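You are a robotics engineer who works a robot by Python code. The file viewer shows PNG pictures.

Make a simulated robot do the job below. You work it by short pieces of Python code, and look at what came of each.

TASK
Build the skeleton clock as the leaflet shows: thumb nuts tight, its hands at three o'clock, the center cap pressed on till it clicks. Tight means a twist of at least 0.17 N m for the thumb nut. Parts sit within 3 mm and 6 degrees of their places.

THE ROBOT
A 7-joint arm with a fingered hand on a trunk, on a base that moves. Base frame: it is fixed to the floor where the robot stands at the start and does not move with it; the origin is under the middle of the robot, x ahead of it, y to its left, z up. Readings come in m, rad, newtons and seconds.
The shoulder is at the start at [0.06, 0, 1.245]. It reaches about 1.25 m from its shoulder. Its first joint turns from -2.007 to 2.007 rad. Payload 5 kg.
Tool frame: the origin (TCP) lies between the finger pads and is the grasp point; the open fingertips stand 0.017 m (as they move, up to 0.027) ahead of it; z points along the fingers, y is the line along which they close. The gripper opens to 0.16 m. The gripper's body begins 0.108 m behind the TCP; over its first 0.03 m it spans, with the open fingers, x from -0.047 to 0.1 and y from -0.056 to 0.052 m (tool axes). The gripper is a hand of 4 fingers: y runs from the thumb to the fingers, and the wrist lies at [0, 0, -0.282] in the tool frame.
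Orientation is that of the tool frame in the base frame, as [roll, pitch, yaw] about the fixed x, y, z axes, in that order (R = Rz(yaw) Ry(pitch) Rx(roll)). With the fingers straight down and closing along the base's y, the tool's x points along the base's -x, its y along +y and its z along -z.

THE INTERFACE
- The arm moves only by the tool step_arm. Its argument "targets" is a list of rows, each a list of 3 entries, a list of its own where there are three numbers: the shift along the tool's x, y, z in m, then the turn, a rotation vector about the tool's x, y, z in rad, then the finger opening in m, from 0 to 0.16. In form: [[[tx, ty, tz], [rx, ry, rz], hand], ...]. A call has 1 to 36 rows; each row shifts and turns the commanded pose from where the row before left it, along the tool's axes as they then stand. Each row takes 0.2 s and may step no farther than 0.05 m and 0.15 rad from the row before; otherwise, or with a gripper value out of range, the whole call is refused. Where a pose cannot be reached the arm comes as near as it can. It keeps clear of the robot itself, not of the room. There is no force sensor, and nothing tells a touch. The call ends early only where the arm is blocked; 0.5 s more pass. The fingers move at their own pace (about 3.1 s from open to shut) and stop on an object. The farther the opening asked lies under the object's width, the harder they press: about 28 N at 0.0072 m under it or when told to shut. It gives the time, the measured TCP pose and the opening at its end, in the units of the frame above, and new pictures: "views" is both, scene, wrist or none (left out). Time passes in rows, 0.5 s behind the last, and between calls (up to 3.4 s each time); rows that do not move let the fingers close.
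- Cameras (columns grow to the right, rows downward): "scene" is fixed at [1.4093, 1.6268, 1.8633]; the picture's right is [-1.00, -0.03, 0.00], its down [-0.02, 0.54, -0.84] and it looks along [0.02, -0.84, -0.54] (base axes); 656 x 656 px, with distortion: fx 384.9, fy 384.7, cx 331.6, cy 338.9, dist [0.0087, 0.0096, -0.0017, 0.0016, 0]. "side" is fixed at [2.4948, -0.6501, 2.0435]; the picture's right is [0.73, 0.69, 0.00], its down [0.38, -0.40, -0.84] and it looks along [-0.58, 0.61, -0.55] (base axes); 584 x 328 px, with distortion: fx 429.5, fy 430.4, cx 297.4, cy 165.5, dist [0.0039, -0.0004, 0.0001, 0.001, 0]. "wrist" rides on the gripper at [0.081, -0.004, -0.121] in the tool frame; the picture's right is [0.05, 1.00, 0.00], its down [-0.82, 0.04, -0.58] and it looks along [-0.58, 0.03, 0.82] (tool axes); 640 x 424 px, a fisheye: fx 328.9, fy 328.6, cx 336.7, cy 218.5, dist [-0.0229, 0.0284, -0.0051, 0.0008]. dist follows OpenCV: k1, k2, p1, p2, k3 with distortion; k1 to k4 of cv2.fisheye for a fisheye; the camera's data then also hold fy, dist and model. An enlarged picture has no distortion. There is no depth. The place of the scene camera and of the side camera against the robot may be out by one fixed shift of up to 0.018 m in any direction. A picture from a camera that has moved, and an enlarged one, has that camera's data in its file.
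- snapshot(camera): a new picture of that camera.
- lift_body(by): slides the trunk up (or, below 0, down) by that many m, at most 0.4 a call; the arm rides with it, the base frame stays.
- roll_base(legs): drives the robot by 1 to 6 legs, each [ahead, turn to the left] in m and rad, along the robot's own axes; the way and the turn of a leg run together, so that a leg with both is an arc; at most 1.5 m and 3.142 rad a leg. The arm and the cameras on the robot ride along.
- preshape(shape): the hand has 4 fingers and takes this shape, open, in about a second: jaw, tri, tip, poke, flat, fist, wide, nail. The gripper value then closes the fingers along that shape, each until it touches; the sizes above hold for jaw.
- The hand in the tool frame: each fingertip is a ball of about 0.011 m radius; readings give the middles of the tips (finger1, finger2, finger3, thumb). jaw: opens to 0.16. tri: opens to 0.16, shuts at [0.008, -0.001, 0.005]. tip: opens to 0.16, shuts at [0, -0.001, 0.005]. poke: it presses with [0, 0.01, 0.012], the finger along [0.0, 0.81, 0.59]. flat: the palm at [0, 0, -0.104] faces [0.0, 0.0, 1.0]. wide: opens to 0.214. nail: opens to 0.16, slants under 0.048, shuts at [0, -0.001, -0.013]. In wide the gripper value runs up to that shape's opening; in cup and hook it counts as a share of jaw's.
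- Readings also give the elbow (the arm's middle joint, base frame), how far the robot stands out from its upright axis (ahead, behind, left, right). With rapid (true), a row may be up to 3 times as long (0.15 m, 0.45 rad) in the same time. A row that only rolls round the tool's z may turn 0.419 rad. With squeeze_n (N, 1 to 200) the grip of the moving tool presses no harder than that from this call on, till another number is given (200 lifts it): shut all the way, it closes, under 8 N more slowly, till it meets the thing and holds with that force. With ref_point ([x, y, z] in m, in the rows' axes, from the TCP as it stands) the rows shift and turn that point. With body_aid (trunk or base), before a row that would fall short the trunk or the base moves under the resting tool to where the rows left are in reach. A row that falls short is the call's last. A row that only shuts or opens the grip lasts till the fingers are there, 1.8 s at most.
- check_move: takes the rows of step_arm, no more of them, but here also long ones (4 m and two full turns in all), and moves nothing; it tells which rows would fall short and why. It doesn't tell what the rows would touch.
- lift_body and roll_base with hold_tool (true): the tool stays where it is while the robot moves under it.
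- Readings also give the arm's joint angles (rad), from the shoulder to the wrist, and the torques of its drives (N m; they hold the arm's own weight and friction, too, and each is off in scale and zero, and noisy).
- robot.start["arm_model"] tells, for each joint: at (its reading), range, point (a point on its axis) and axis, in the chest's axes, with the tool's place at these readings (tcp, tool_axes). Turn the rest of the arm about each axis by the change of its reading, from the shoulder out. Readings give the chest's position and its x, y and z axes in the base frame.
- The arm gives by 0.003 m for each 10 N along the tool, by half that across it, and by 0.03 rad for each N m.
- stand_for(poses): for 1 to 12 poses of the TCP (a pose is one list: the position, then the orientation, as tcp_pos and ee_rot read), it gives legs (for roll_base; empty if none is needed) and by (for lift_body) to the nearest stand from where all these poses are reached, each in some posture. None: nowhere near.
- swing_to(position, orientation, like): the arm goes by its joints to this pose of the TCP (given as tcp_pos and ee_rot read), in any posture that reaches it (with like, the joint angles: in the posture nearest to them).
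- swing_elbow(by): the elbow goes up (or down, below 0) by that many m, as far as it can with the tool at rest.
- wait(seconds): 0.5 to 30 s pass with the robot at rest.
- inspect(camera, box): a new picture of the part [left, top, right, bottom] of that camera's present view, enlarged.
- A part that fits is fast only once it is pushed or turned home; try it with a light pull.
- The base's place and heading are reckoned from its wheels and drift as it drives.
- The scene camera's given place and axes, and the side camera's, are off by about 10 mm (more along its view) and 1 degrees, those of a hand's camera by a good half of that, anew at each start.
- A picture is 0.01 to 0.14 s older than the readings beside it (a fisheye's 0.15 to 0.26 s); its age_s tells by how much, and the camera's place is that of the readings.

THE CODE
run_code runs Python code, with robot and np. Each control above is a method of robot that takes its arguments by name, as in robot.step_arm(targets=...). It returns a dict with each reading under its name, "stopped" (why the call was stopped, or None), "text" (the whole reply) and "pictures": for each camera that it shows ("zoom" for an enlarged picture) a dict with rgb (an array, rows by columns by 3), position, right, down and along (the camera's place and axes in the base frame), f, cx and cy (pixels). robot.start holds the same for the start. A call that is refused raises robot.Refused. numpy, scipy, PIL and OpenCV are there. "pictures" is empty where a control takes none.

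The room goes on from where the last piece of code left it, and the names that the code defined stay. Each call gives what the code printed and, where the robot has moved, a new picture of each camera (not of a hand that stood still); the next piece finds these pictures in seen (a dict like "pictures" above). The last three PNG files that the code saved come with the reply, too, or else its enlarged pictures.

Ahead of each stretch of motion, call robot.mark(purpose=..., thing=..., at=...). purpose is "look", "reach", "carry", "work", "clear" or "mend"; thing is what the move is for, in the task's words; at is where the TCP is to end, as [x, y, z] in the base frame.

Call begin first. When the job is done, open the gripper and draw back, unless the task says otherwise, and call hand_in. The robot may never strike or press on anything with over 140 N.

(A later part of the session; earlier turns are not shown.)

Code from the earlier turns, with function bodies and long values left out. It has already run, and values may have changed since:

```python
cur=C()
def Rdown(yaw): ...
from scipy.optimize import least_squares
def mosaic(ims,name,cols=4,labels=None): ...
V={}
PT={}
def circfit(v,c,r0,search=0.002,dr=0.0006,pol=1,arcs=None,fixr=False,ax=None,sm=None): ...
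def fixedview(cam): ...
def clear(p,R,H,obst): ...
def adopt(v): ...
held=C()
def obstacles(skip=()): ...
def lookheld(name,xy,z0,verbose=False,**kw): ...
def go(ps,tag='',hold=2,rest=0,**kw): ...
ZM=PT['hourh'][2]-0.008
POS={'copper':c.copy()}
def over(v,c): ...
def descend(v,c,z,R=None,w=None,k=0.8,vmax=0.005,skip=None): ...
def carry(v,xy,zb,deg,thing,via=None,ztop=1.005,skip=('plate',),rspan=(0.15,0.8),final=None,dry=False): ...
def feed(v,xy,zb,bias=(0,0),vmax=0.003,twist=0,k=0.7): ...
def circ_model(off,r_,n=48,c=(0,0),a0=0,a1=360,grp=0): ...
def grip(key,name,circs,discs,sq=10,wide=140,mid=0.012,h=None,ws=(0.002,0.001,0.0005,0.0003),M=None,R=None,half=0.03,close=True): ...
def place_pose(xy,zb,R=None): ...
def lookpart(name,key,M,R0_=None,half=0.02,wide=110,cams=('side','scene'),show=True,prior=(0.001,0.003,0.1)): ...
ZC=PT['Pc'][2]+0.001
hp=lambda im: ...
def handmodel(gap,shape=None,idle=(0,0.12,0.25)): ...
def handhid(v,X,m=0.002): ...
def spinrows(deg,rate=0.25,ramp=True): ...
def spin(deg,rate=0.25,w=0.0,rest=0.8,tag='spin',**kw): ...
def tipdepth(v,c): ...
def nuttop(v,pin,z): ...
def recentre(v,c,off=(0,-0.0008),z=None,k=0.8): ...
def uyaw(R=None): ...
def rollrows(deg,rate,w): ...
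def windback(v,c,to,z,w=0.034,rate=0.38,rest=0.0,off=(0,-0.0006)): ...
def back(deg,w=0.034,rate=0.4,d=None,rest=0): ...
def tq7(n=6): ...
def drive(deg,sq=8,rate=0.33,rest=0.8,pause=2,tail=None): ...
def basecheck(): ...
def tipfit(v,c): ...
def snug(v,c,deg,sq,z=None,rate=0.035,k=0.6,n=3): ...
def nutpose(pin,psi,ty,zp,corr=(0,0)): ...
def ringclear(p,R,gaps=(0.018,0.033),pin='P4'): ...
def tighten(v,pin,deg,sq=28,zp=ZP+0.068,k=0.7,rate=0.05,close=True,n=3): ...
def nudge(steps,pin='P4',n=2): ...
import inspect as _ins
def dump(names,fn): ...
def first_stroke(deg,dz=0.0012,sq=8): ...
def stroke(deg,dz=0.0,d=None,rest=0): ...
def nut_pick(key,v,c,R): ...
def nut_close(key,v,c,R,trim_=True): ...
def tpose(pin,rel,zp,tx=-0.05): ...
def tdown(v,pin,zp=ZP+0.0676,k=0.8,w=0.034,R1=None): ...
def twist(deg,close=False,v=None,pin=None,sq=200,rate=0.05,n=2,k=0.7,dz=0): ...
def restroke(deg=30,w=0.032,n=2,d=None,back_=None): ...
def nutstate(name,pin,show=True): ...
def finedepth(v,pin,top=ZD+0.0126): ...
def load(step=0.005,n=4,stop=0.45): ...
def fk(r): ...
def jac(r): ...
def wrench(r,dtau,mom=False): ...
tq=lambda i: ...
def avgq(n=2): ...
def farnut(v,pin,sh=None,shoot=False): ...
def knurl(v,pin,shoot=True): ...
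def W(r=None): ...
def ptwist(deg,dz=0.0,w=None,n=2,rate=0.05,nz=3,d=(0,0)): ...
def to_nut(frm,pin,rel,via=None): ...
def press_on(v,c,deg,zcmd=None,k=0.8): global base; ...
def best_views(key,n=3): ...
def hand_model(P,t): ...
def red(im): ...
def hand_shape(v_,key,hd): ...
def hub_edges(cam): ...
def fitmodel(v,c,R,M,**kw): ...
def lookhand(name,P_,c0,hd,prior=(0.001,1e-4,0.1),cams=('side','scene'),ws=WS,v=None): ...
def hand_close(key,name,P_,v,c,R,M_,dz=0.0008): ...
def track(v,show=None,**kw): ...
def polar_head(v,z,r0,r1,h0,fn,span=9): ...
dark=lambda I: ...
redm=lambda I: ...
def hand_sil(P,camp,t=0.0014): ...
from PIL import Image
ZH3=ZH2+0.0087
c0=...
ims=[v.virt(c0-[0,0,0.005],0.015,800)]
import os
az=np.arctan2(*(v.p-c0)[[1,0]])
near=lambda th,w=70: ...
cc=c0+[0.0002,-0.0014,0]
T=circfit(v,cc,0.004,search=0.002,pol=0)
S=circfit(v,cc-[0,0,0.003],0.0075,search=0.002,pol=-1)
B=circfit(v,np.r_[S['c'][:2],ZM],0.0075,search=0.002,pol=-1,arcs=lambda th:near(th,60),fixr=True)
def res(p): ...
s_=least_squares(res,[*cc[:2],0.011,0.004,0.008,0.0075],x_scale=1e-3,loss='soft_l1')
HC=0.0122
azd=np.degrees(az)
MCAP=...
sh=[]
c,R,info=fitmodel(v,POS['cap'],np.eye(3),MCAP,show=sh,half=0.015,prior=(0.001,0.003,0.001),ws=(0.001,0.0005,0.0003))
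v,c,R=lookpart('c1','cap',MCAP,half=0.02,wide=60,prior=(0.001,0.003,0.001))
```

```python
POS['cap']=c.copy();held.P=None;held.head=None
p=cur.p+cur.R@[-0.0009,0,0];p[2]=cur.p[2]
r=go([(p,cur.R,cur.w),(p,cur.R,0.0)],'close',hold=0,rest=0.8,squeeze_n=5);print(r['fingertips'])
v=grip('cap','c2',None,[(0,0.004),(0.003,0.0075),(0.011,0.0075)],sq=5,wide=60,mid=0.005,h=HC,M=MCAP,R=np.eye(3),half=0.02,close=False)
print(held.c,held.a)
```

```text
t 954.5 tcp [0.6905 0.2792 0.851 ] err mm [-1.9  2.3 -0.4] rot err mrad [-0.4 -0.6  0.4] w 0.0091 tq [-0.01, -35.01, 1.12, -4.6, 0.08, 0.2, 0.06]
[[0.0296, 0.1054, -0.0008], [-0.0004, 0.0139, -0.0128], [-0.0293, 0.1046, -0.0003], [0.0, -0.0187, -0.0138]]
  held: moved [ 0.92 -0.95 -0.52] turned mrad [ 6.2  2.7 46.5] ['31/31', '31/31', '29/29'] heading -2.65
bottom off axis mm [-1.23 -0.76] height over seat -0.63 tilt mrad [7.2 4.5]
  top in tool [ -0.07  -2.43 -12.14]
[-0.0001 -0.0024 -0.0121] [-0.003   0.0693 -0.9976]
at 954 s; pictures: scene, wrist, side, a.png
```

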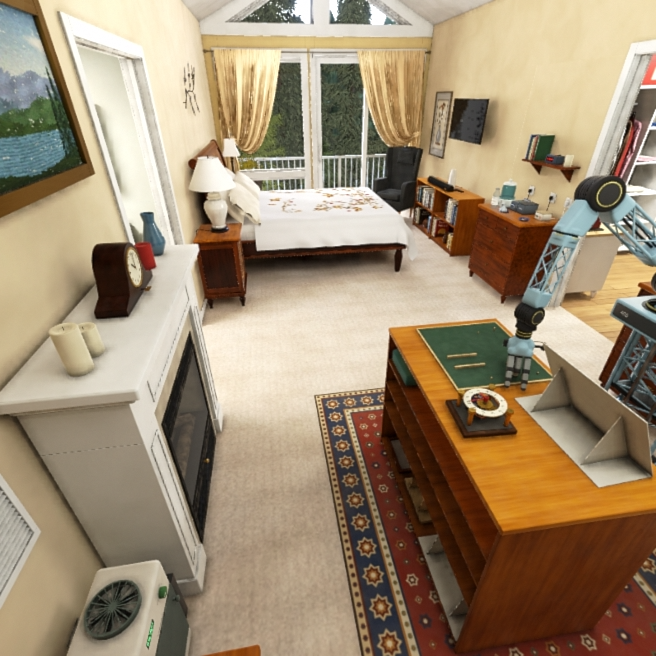

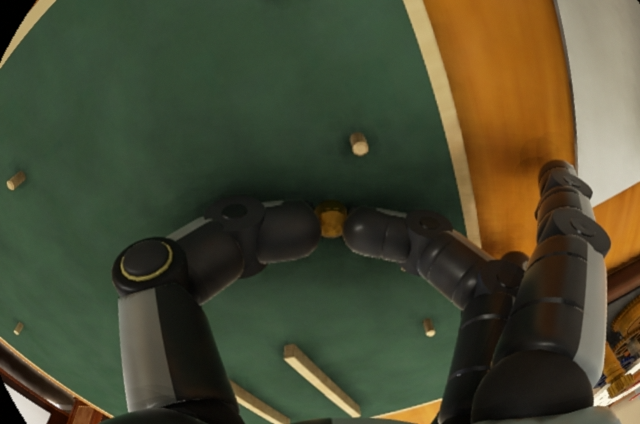

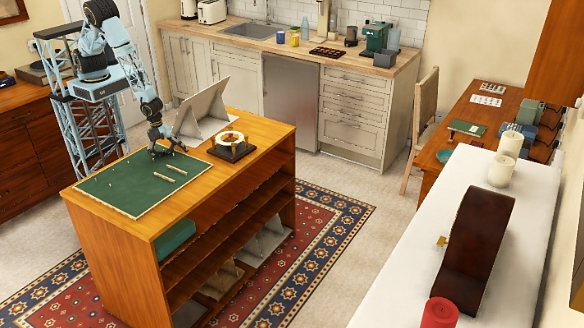

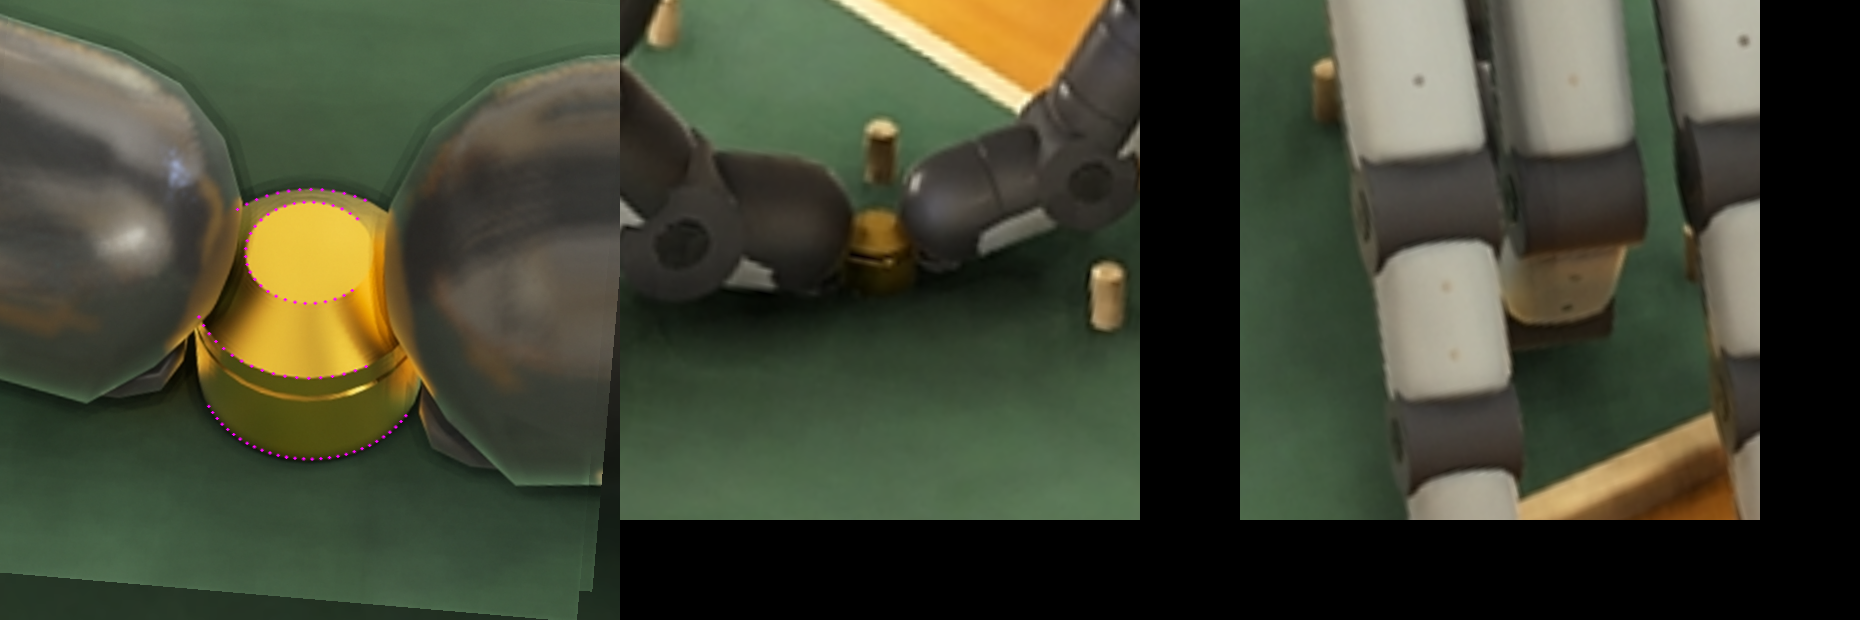

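```python
robot.mark(purpose='carry',thing='center cap',at=[0.9,0.551,ZH3+0.003])
adopt(v);p=cur.p.copy()
r=go([(p+[0,0,0.003],cur.R,0.0),(p+[0,0,0.008],cur.R,0.0),(p+[0,0,0.015],cur.R,0.0),(p+[0,0,0.022],cur.R,0.0)],'lift',hold=0,rest=1.0)
v=lookheld('c3',POS['cap'],ZM)
print(r['fingertips'],held.c,held.a)
tg,Rt=place_pose(PT['Pc'],ZH3,Rdown(np.radians(-12)));print(tg,np.round(Rt,3))
H=handmodel(0.008)[0]
for o in obstacles(('plate',)):
    d=clear(tg,Rt,H,[o])
    if d[0]<0.012: print(d)
for via in ([[0.85,0.35,0.985]],[[0.83,0.34,0.98]],[[0.82,0.36,0.98]]):
    carry(v,PT['Pc'],ZC+0.006,-12,'center cap',via=via,ztop=0.965,rspan=(0.2,0.88),dry=True)
```

```text
t 956.7 tcp [0.6912 0.2781 0.8746] err mm [ 1.  -0.5  1.1] rot err mrad [-0.2  1.3  1. ] w 0.0078 tq [-0.25, -35.01, 1.77, -5.45, 0.08, 0.14, 0.07]
  held: moved [0.01 0.15 2.18] turned mrad [ 7.3  1.3 11.9] ['25/25', '28/28', '30/30'] heading -3.27
bottom off axis mm [-0.18 -0.79] height over seat 20.7 tilt mrad [12.8 10.9]
  landmarks 0 top off axis [-0.02 -0.66]
[[0.0303, 0.1008, 0.0022], [-0.0001, 0.0123, -0.0121], [-0.0301, 0.1, 0.0018], [0.0, -0.0187, -0.0138]] [-0.0001 -0.0023 -0.01  ] [-0.0052  0.0765 -0.9971]
[0.9001 0.5524 0.948 ] [[-0.978  0.207  0.021]
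 [ 0.208  0.975  0.074]
 [-0.005  0.076 -0.997]]
(np.float64(0.0006722843800671657), 'Pc')
(np.float64(0.011511891833226326), 'hourh')
(np.float64(0.0033569059898531355), 'minh')
rows 19 least clearance mm 11.9 Pc row 18 leaflet 48
every row is in reach
rows 19 least clearance mm 11.9 Pc row 18 leaflet 48
every row is in reach
rows 19 least clearance mm 11.9 Pc row 18 leaflet 39
every row is in reach
at 957 s; pictures: scene, wrist, side, a.png
```

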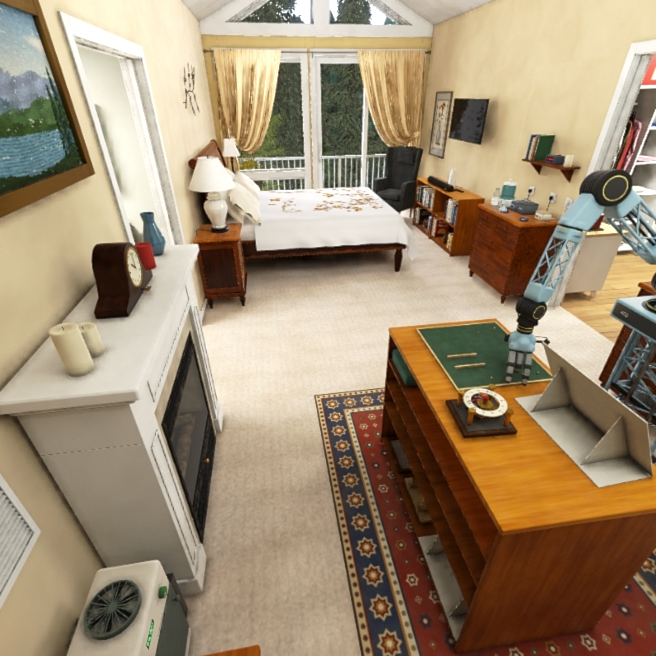

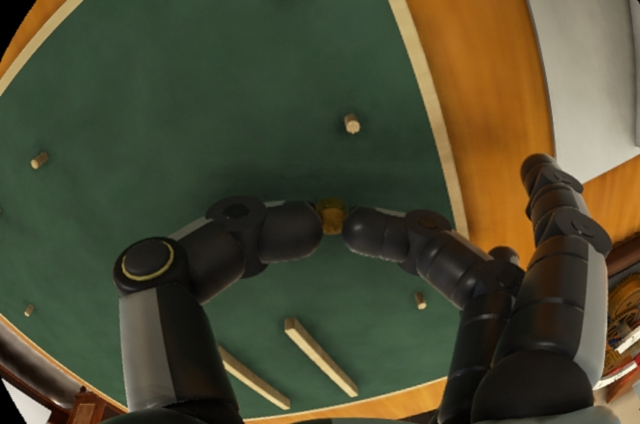

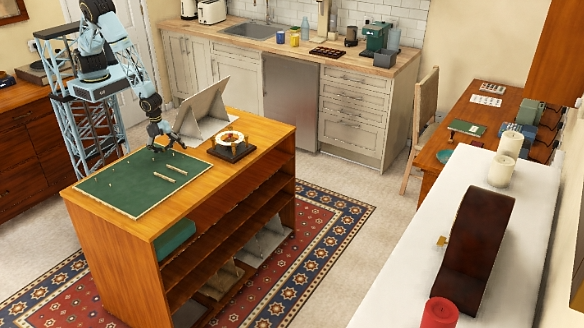

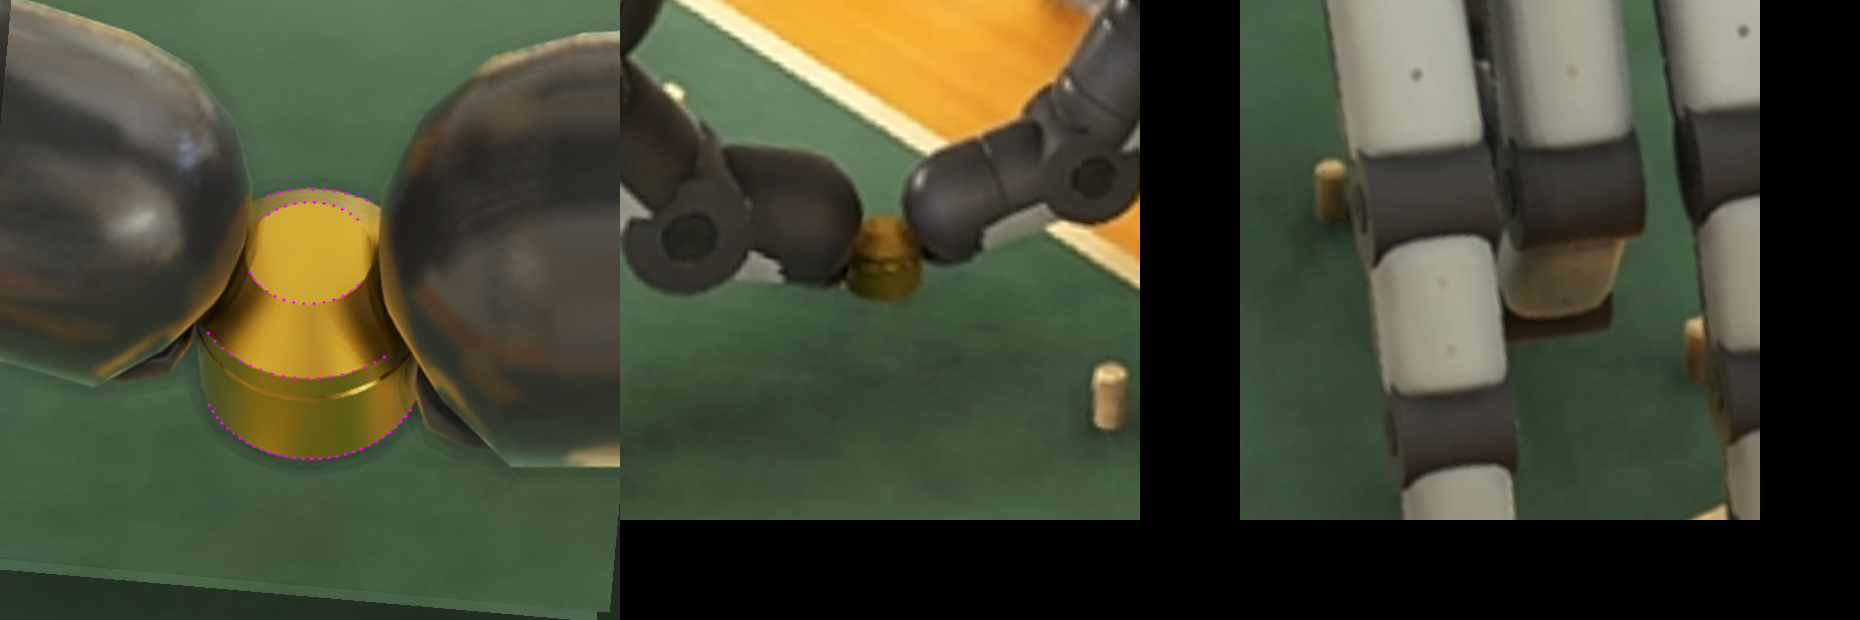

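```python
r=carry(v,PT['Pc'],ZC+0.006,-8,'center cap',via=[[0.85,0.35,0.985]],ztop=0.965,rspan=(0.2,0.88))
if r is not None:
    v=lookheld('c4',PT['Pc'],ZC);print(r['fingertips'],held.c,held.a)
```

```text
rows 19 least clearance mm 11.9 Pc row 18 leaflet 48
every row is in reach
t 962.3 tcp [0.9011 0.5521 0.9624] err mm [ 1.2 -0.4 -0.8] rot err mrad [-2.8 -6.5 -7.8] w 0.0067 tq [-0.34, -46.11, 5.77, -11.98, 0.24, 0.1, 0.08]
[0.061, 0.96, 0.405, 1.389, -0.368, 0.824, -0.799]
  dial fix 467/547 change [-0.    0.09  0.21  1.09  0.42 -0.52] sd [0.06 0.09 0.11] points {'P8': 2.3, 'P4': 0.7, 'P1': 0.8} true-cmd [-0.41  0.15 -1.34]
  held: moved [-0.08 -0.21  0.51] turned mrad [-11.5   4.8 -78.6] ['24/25', '25/27', '30/30'] heading 7.85
bottom off axis mm [-0.32  0.1 ] height over seat 4.14 tilt mrad [ -9.1 -10. ]
  landmarks 3 top off axis [-0.43 -0.02]
[[0.0303, 0.1008, 0.0022], [-0.0001, 0.0123, -0.0121], [-0.0301, 0.1, 0.0018], [0.0, -0.0187, -0.0138]] [-0.0001 -0.0025 -0.0095] [-0.0044  0.0653 -0.9979]
at 962 s; pictures: scene, wrist, side, a.png
```

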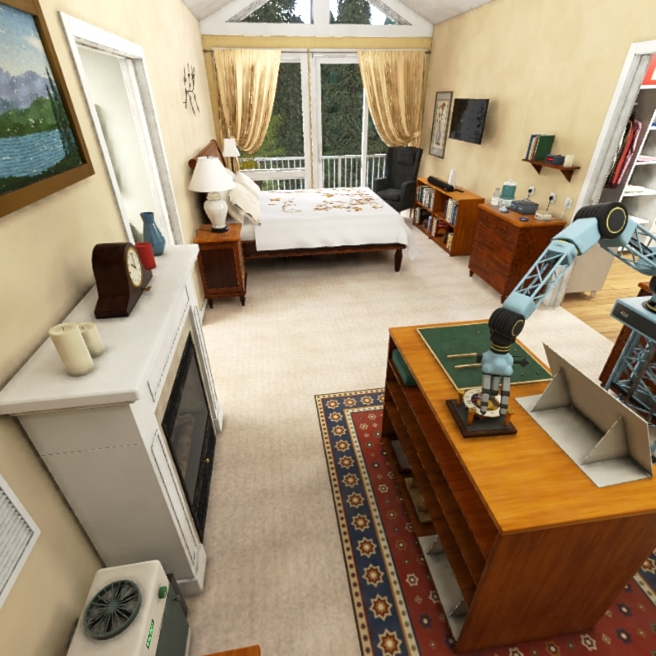

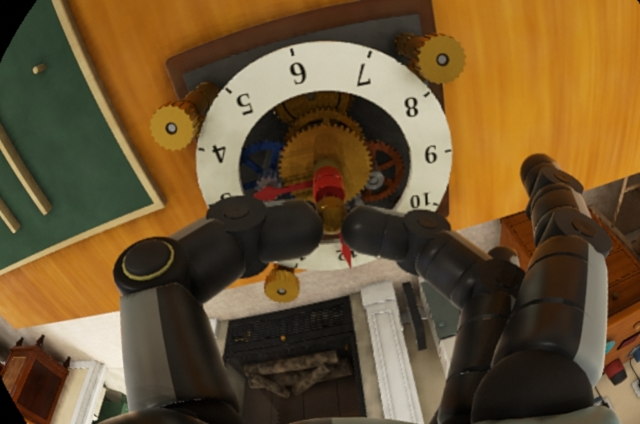

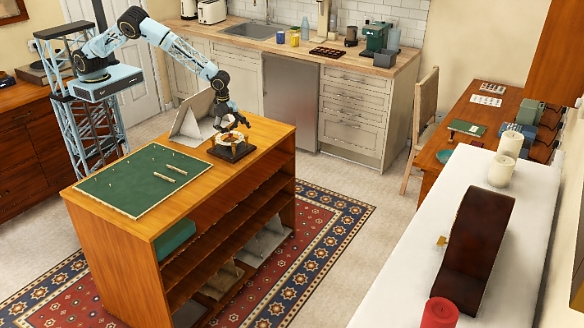

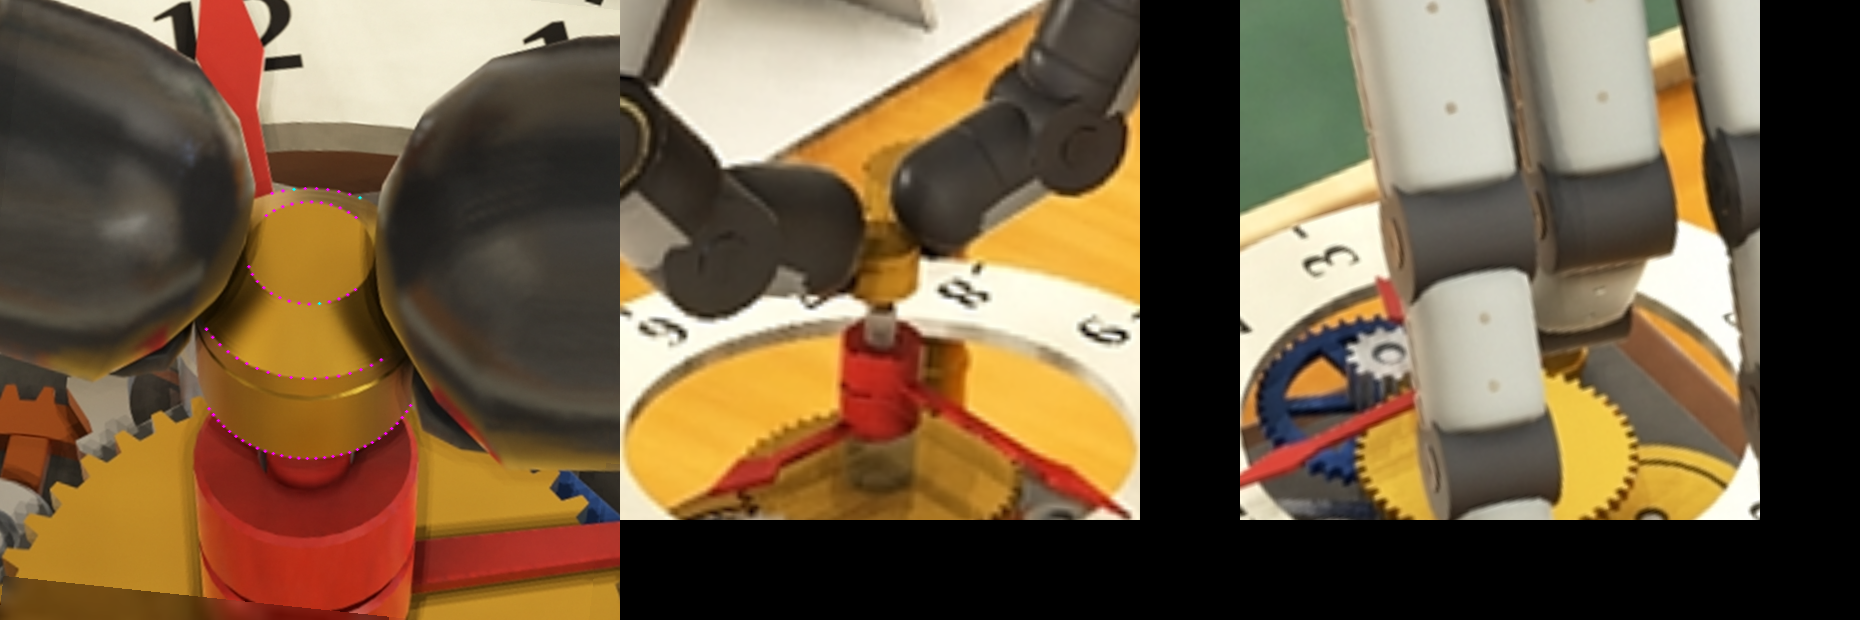

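```python
base=np.array(cur.last['joint torques'])
r=feed(v,PT['Pc'],ZC-0.005,vmax=0.0025)
v=lookheld('c5',PT['Pc'],ZH3);print(r['fingertips'],held.c,held.a,'W',W())
```

```text
t 964.6 tcp [0.9003 0.551  0.9519] err mm [ 0.5 -1.5 -0.8] rot err mrad [-1.3 -2.   0.8] w 0.0067 tq [-0.03, -46.02, 5.56, -11.91, 0.17, 0.13, 0.07]
  dial fix 398/538 change [-0.    0.09  0.19  1.17  0.23 -0.43] sd [0.06 0.08 0.1 ] points {'P8': 2.2, 'P4': 0.7, 'P1': 1.1} true-cmd [ 0.15 -0.31 -0.59]
  held: moved [-0.07  0.02  0.04] turned mrad [  0.4  14.3 -35. ] ['25/26', '28/28', '28/30'] heading 9.93
bottom off axis mm [-0.02 -0.25] height over seat 3.54 tilt mrad [  2. -12.]
  landmarks 3 top off axis [ 0.  -0.4]
[[0.0303, 0.1008, 0.0022], [-0.0001, 0.0123, -0.0121], [-0.0301, 0.1, 0.0018], [0.0, -0.0187, -0.0138]] [-0.0002 -0.0025 -0.0094] [-0.0163  0.0661 -0.9977] W [-0.15 -0.32  0.13 -0.01]
at 965 s; pictures: scene, wrist, side, a.png
```

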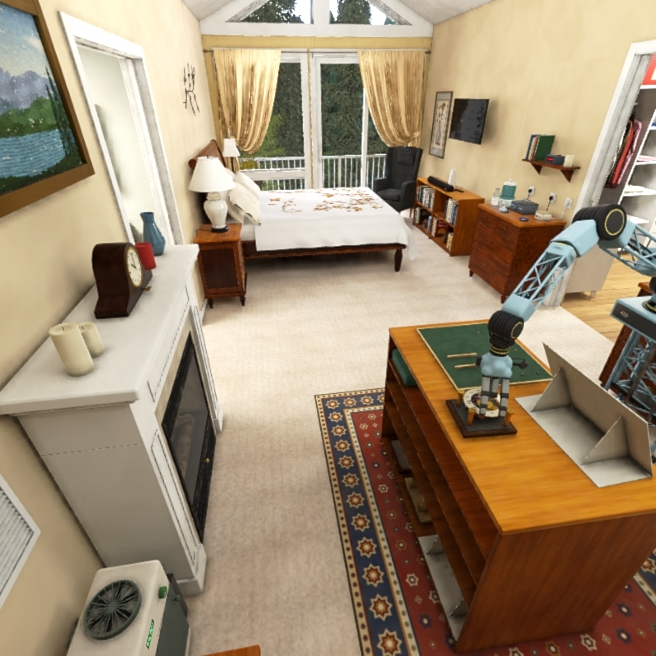

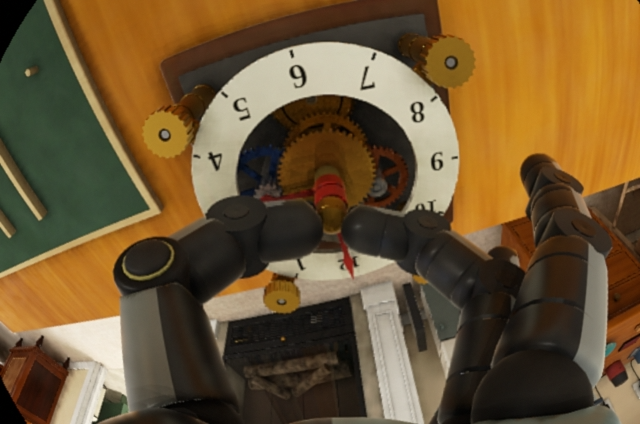

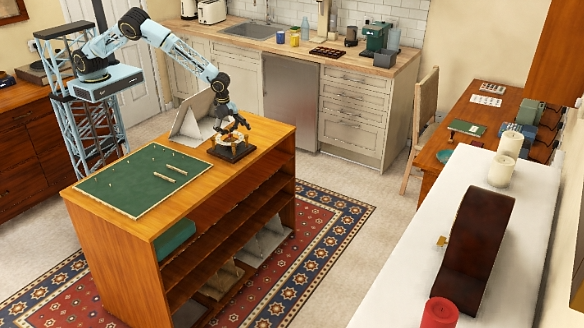

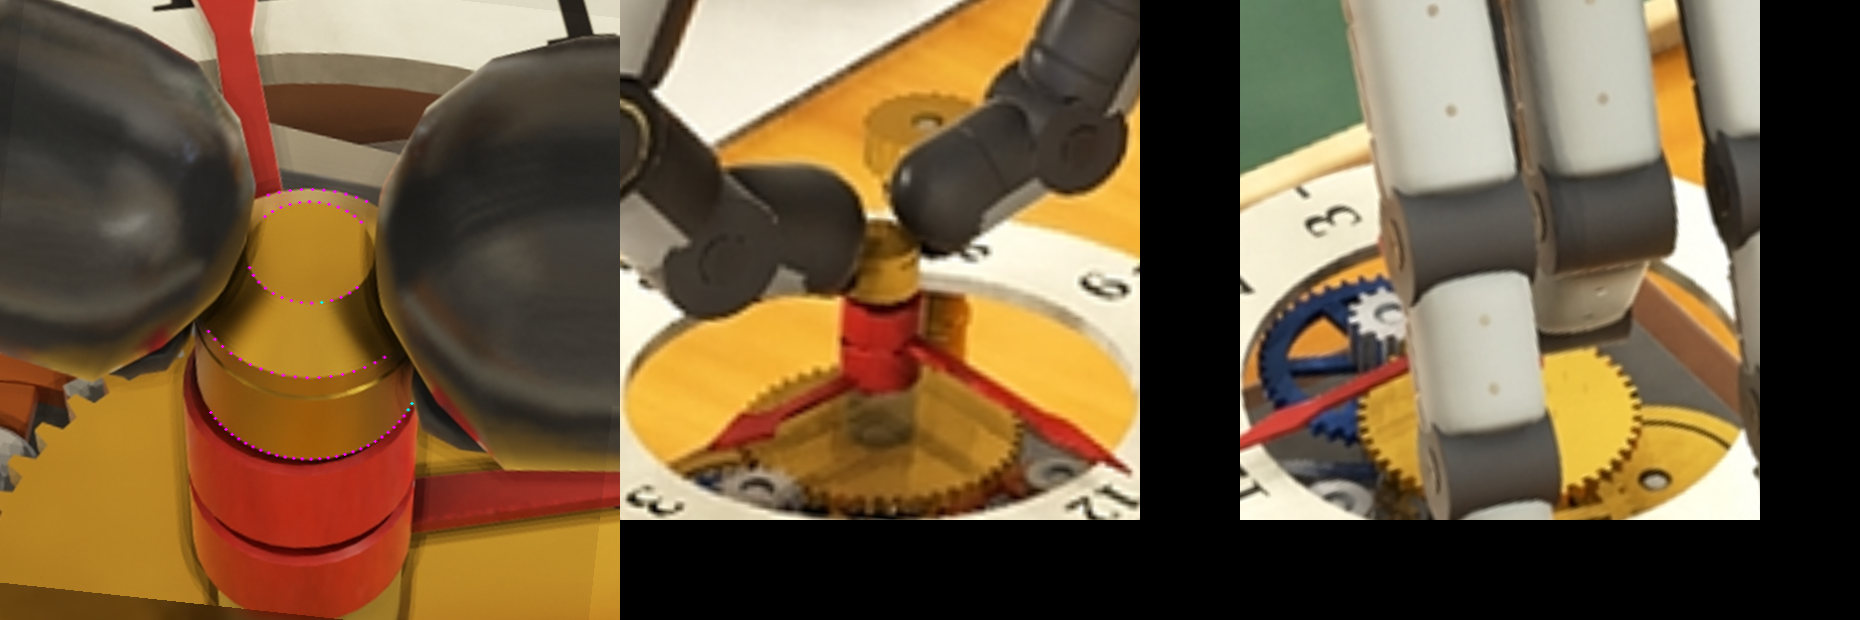

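```python
robot.mark(purpose='work',thing='center cap',at=list(cur.p-[0,0,0.008]))
adopt(v);p=cur.p.copy()
r=go([(p-[0,0,z_],cur.R,0.0) for z_ in (0.0013,0.0026,0.004)],'press',hold=0,rest=1.0)
v=lookheld('c6',PT['Pc'],ZH3);print(r['fingertips'],held.c,held.a,'W',W())
```

```text
t 966.8 tcp [0.9004 0.551  0.9513] err mm [ 0.5 -1.2  3.2] rot err mrad [-3.4  6.1  8.4] w 0.0071 tq [0.02, -42.76, 4.31, -9.97, 0.05, 0.26, 0.09]
  dial fix 410/524 change [-0.01  0.08  0.18  1.35  0.06 -0.36] sd [0.05 0.08 0.1 ] points {'P8': 2.0, 'P4': 0.8, 'P1': 0.8} true-cmd [ 0.02 -0.05  3.44]
  held: moved [-0.01  0.13 -0.3 ] turned mrad [ -0.1   1.6 -34.1] ['20/21', '23/23', '28/28'] heading 12.33
bottom off axis mm [ 0.04 -0.21] height over seat 3.3 tilt mrad [  6.8 -10.7]
  landmarks 3 top off axis [ 0.12 -0.34]
[[0.0303, 0.1008, 0.0022], [-0.0001, 0.0123, -0.0121], [-0.0301, 0.1, 0.0018], [0.0001, -0.0174, -0.014]] [-0.0002 -0.0023 -0.0097] [-0.0157  0.0666 -0.9977] W [-0.06 -0.99  4.53  0.01]
at 967 s; pictures: scene, wrist, side, a.png
```

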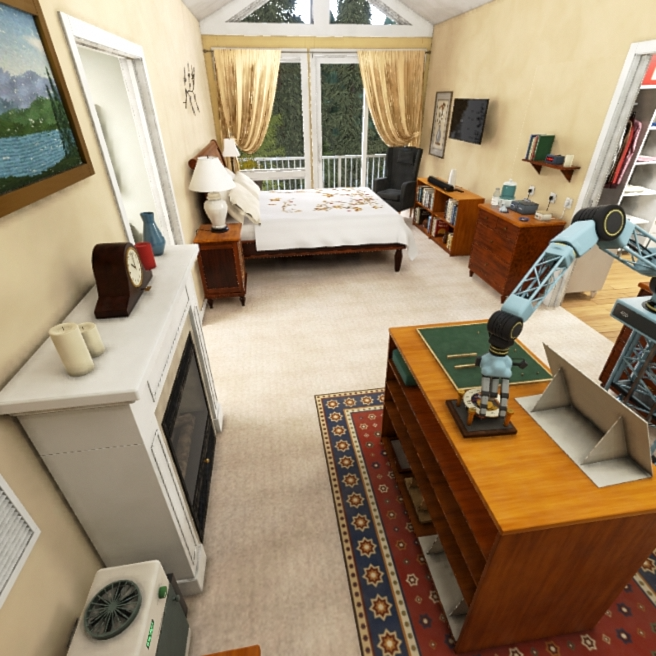

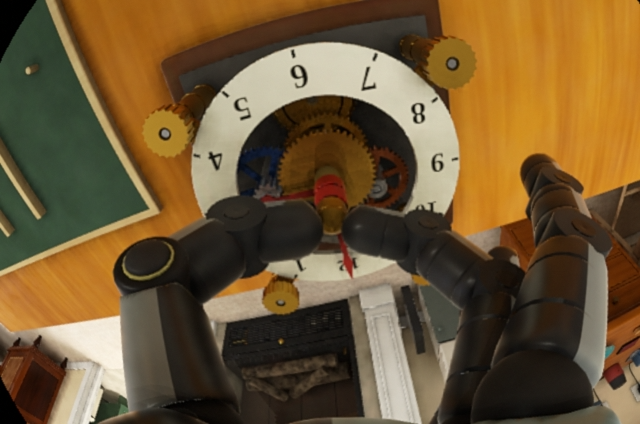

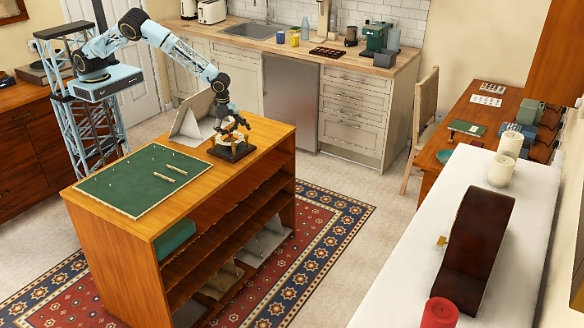

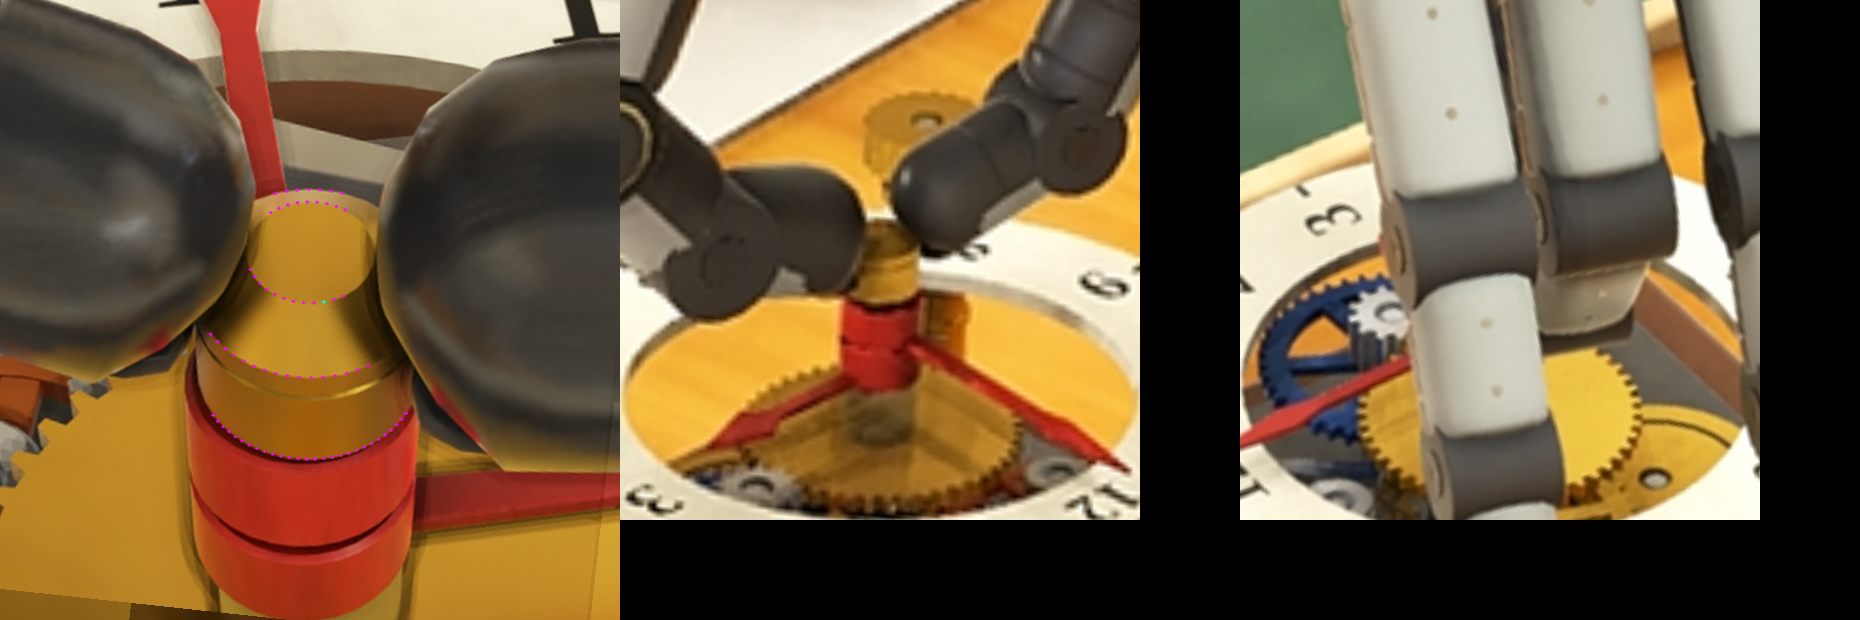

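```python
p=cur.p.copy()
r=go([(p-[0,0,z_],cur.R,0.0) for z_ in (0.0013,0.0026,0.0038,0.005)],'press',hold=0,rest=0.8)
v=lookheld('c7',PT['Pc'],ZH3);print(r['fingertips'],held.c,held.a,'W',W())
```

```text
t 968.6 tcp [0.8995 0.5513 0.949 ] err mm [-0.4 -0.9  5.9] rot err mrad [-3.6  4.1  8.4] w 0.0088 tq [0.47, -38.34, 2.15, -9.42, -0.42, -0.31, 0.08]
  dial fix 264/500 change [-0.    0.07  0.2   1.56 -0.02 -0.25] sd [0.06 0.08 0.11] points {'P8': 2.0, 'P4': 0.6, 'P1': 1.0} true-cmd [-0.11  0.11  6.41]
  held: moved [ 0.13  0.31 -1.04] turned mrad [10.7 -0.2 87.9] ['29/33', '25/29', '26/30'] heading 7.3
bottom off axis mm [-0.29  0.1 ] height over seat 2.33 tilt mrad [12.2 -2.3]
  landmarks 3 top off axis [-0.14  0.07]
[[0.0303, 0.1008, 0.0022], [0.0005, 0.0134, -0.0115], [-0.0301, 0.1, 0.0018], [-0.0004, -0.0184, -0.0155]] [-0.0001 -0.002  -0.0108] [-0.0217  0.0756 -0.9969] W [-2.88 -0.97 11.37 -0.  ]
at 969 s; pictures: scene, wrist, side, a.png
```

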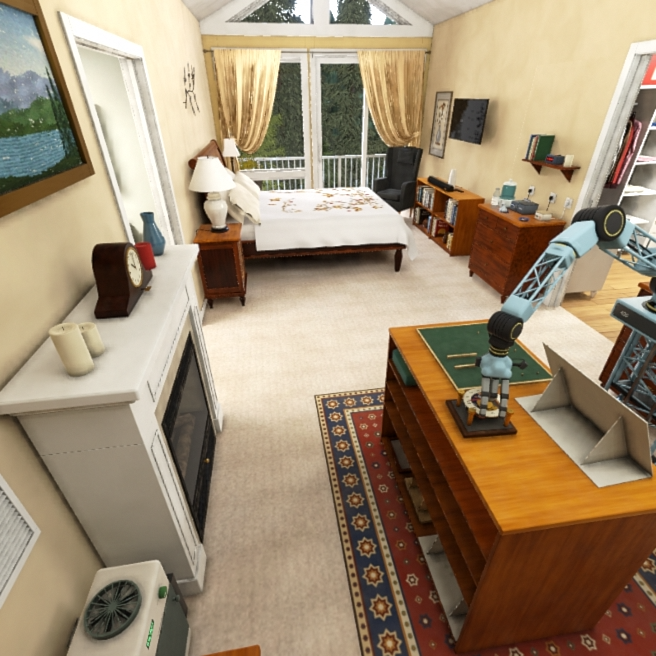

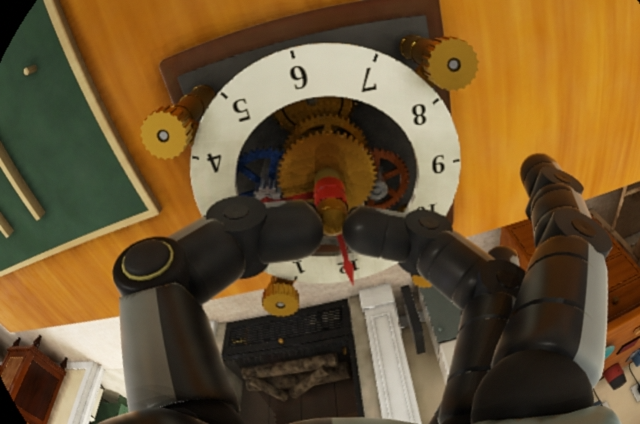

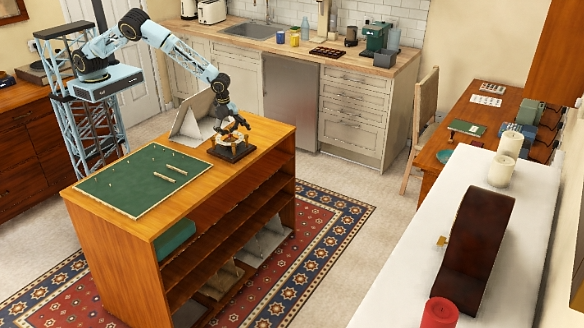

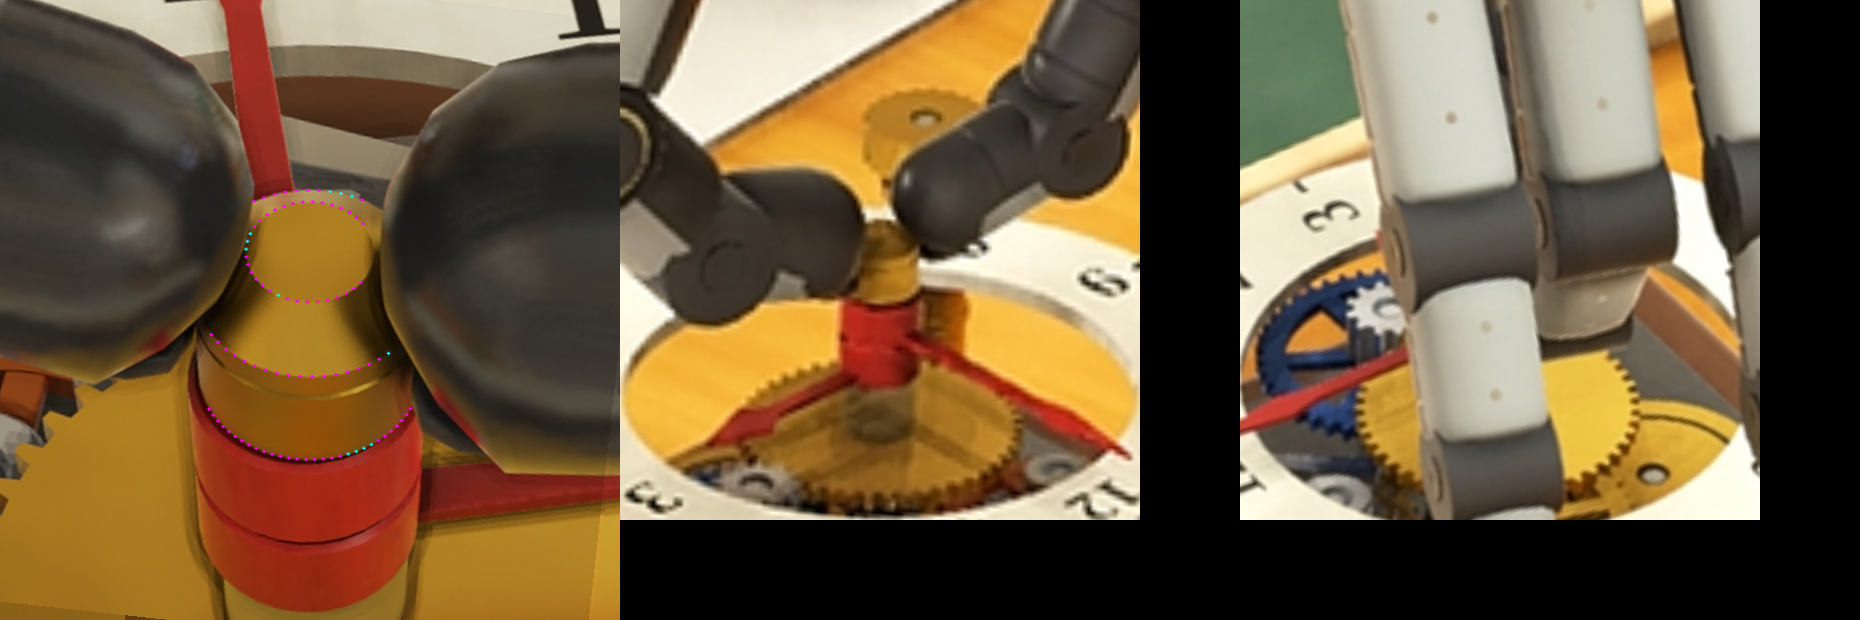

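```python
def stack(v,name='b.png'):
    c_=np.r_[PT['Pc'][:2],ZH3]
    f=fixedview('side');f.shoot(c_);v.shoot(c_,45)
    mosaic([f.virt(c_,0.022,800),v.virt(c_,0.018,800)],name,2)
stack(v)
ims=[V[k].virt(np.r_[PT['Pc'][:2],ZH3],0.016,600) for k in ('c5','c6','c7')];mosaic(ims,'c.png',3)
```

```text
at 969 s; pictures: b.png, c.png
```

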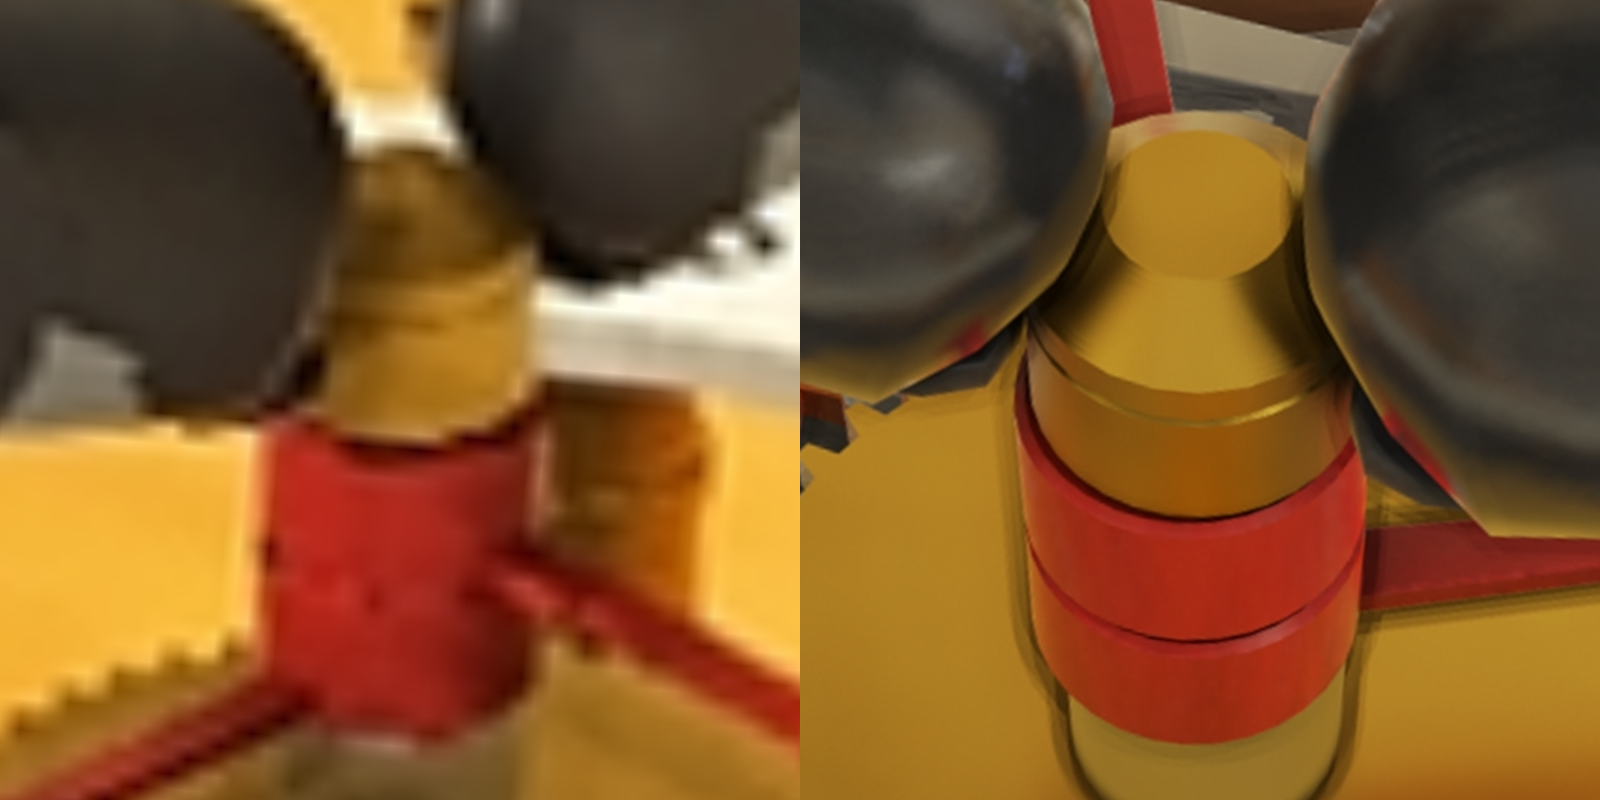

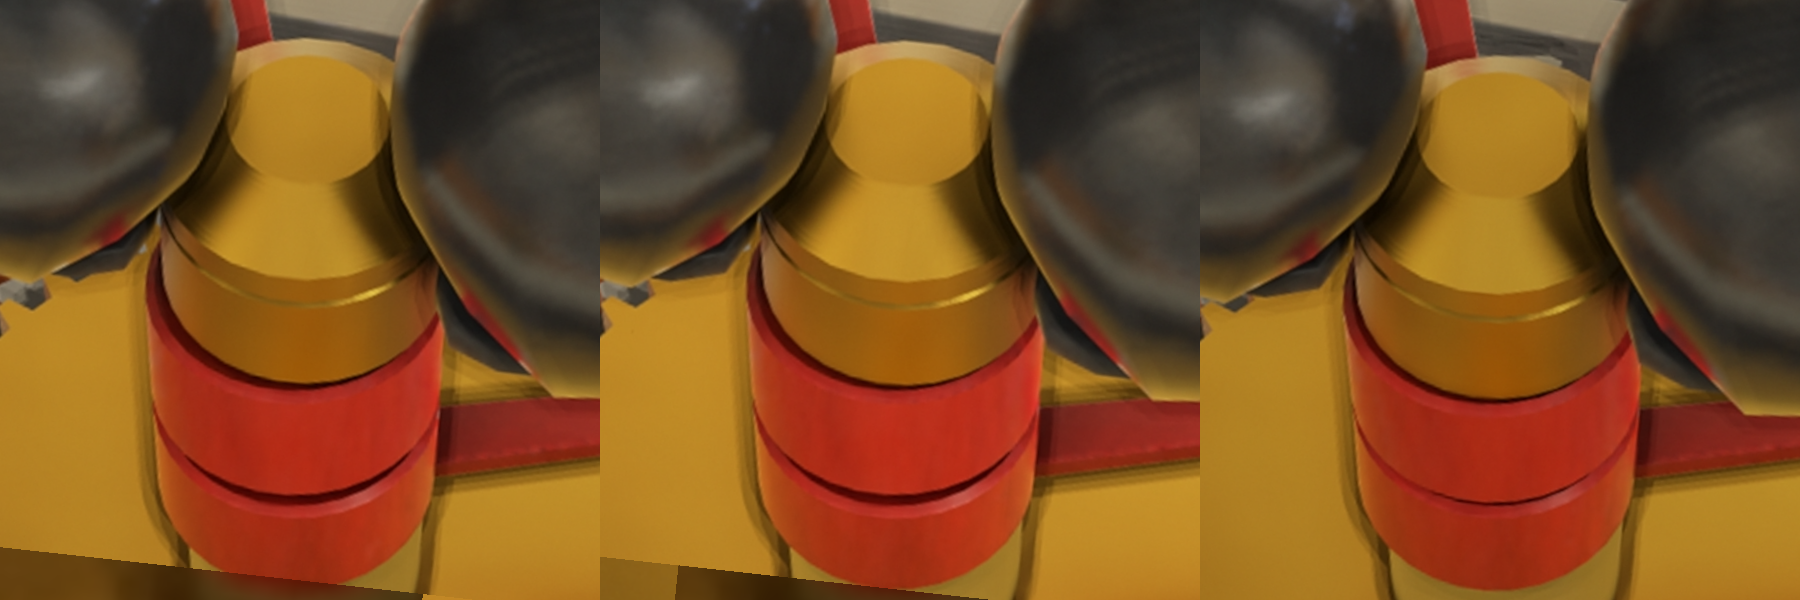

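```python
p=cur.p.copy()
r=go([(p-[0,0,z_],cur.R,0.0) for z_ in (0.0,0.0013,0.0026,0.0038,0.005)],'press',hold=0,rest=0.8,squeeze_n=13)
v=lookheld('c8',PT['Pc'],ZH3);print(r['fingertips'],held.c,held.a,'W',W())
stack(v)
```

```text
t 970.7 tcp [0.9004 0.5524 0.9479] err mm [0.5 0.2 9.8] rot err mrad [-2.2 -0.1  9.5] w 0.0099 tq [0.4, -32.16, 0.58, -7.31, -0.49, -0.5, 0.08]
  dial fix 317/494 change [-0.    0.06  0.18  1.6  -0.28 -0.16] sd [0.06 0.08 0.11] points {'P8': 1.8, 'P4': 0.7, 'P1': 1.3} true-cmd [-0.1  -0.28 10.73]
  held: moved [ 0.01  0.42 -0.66] turned mrad [3.3 2.  4.4] ['25/26', '26/28', '25/30'] heading 7.02
bottom off axis mm [-0.28  0.05] height over seat 2.34 tilt mrad [12.5 -0.2]
  landmarks 3 top off axis [-0.12  0.04]
[[0.0295, 0.0957, 0.0053], [-0.0004, 0.0126, -0.0133], [-0.0302, 0.0951, 0.0052], [-0.0004, -0.0184, -0.0155]] [-0.0001 -0.0016 -0.0114] [-0.024   0.0788 -0.9966] W [-3.73 -0.95 19.68 -0.  ]
at 971 s; pictures: scene, wrist, side, a.png, b.png
```

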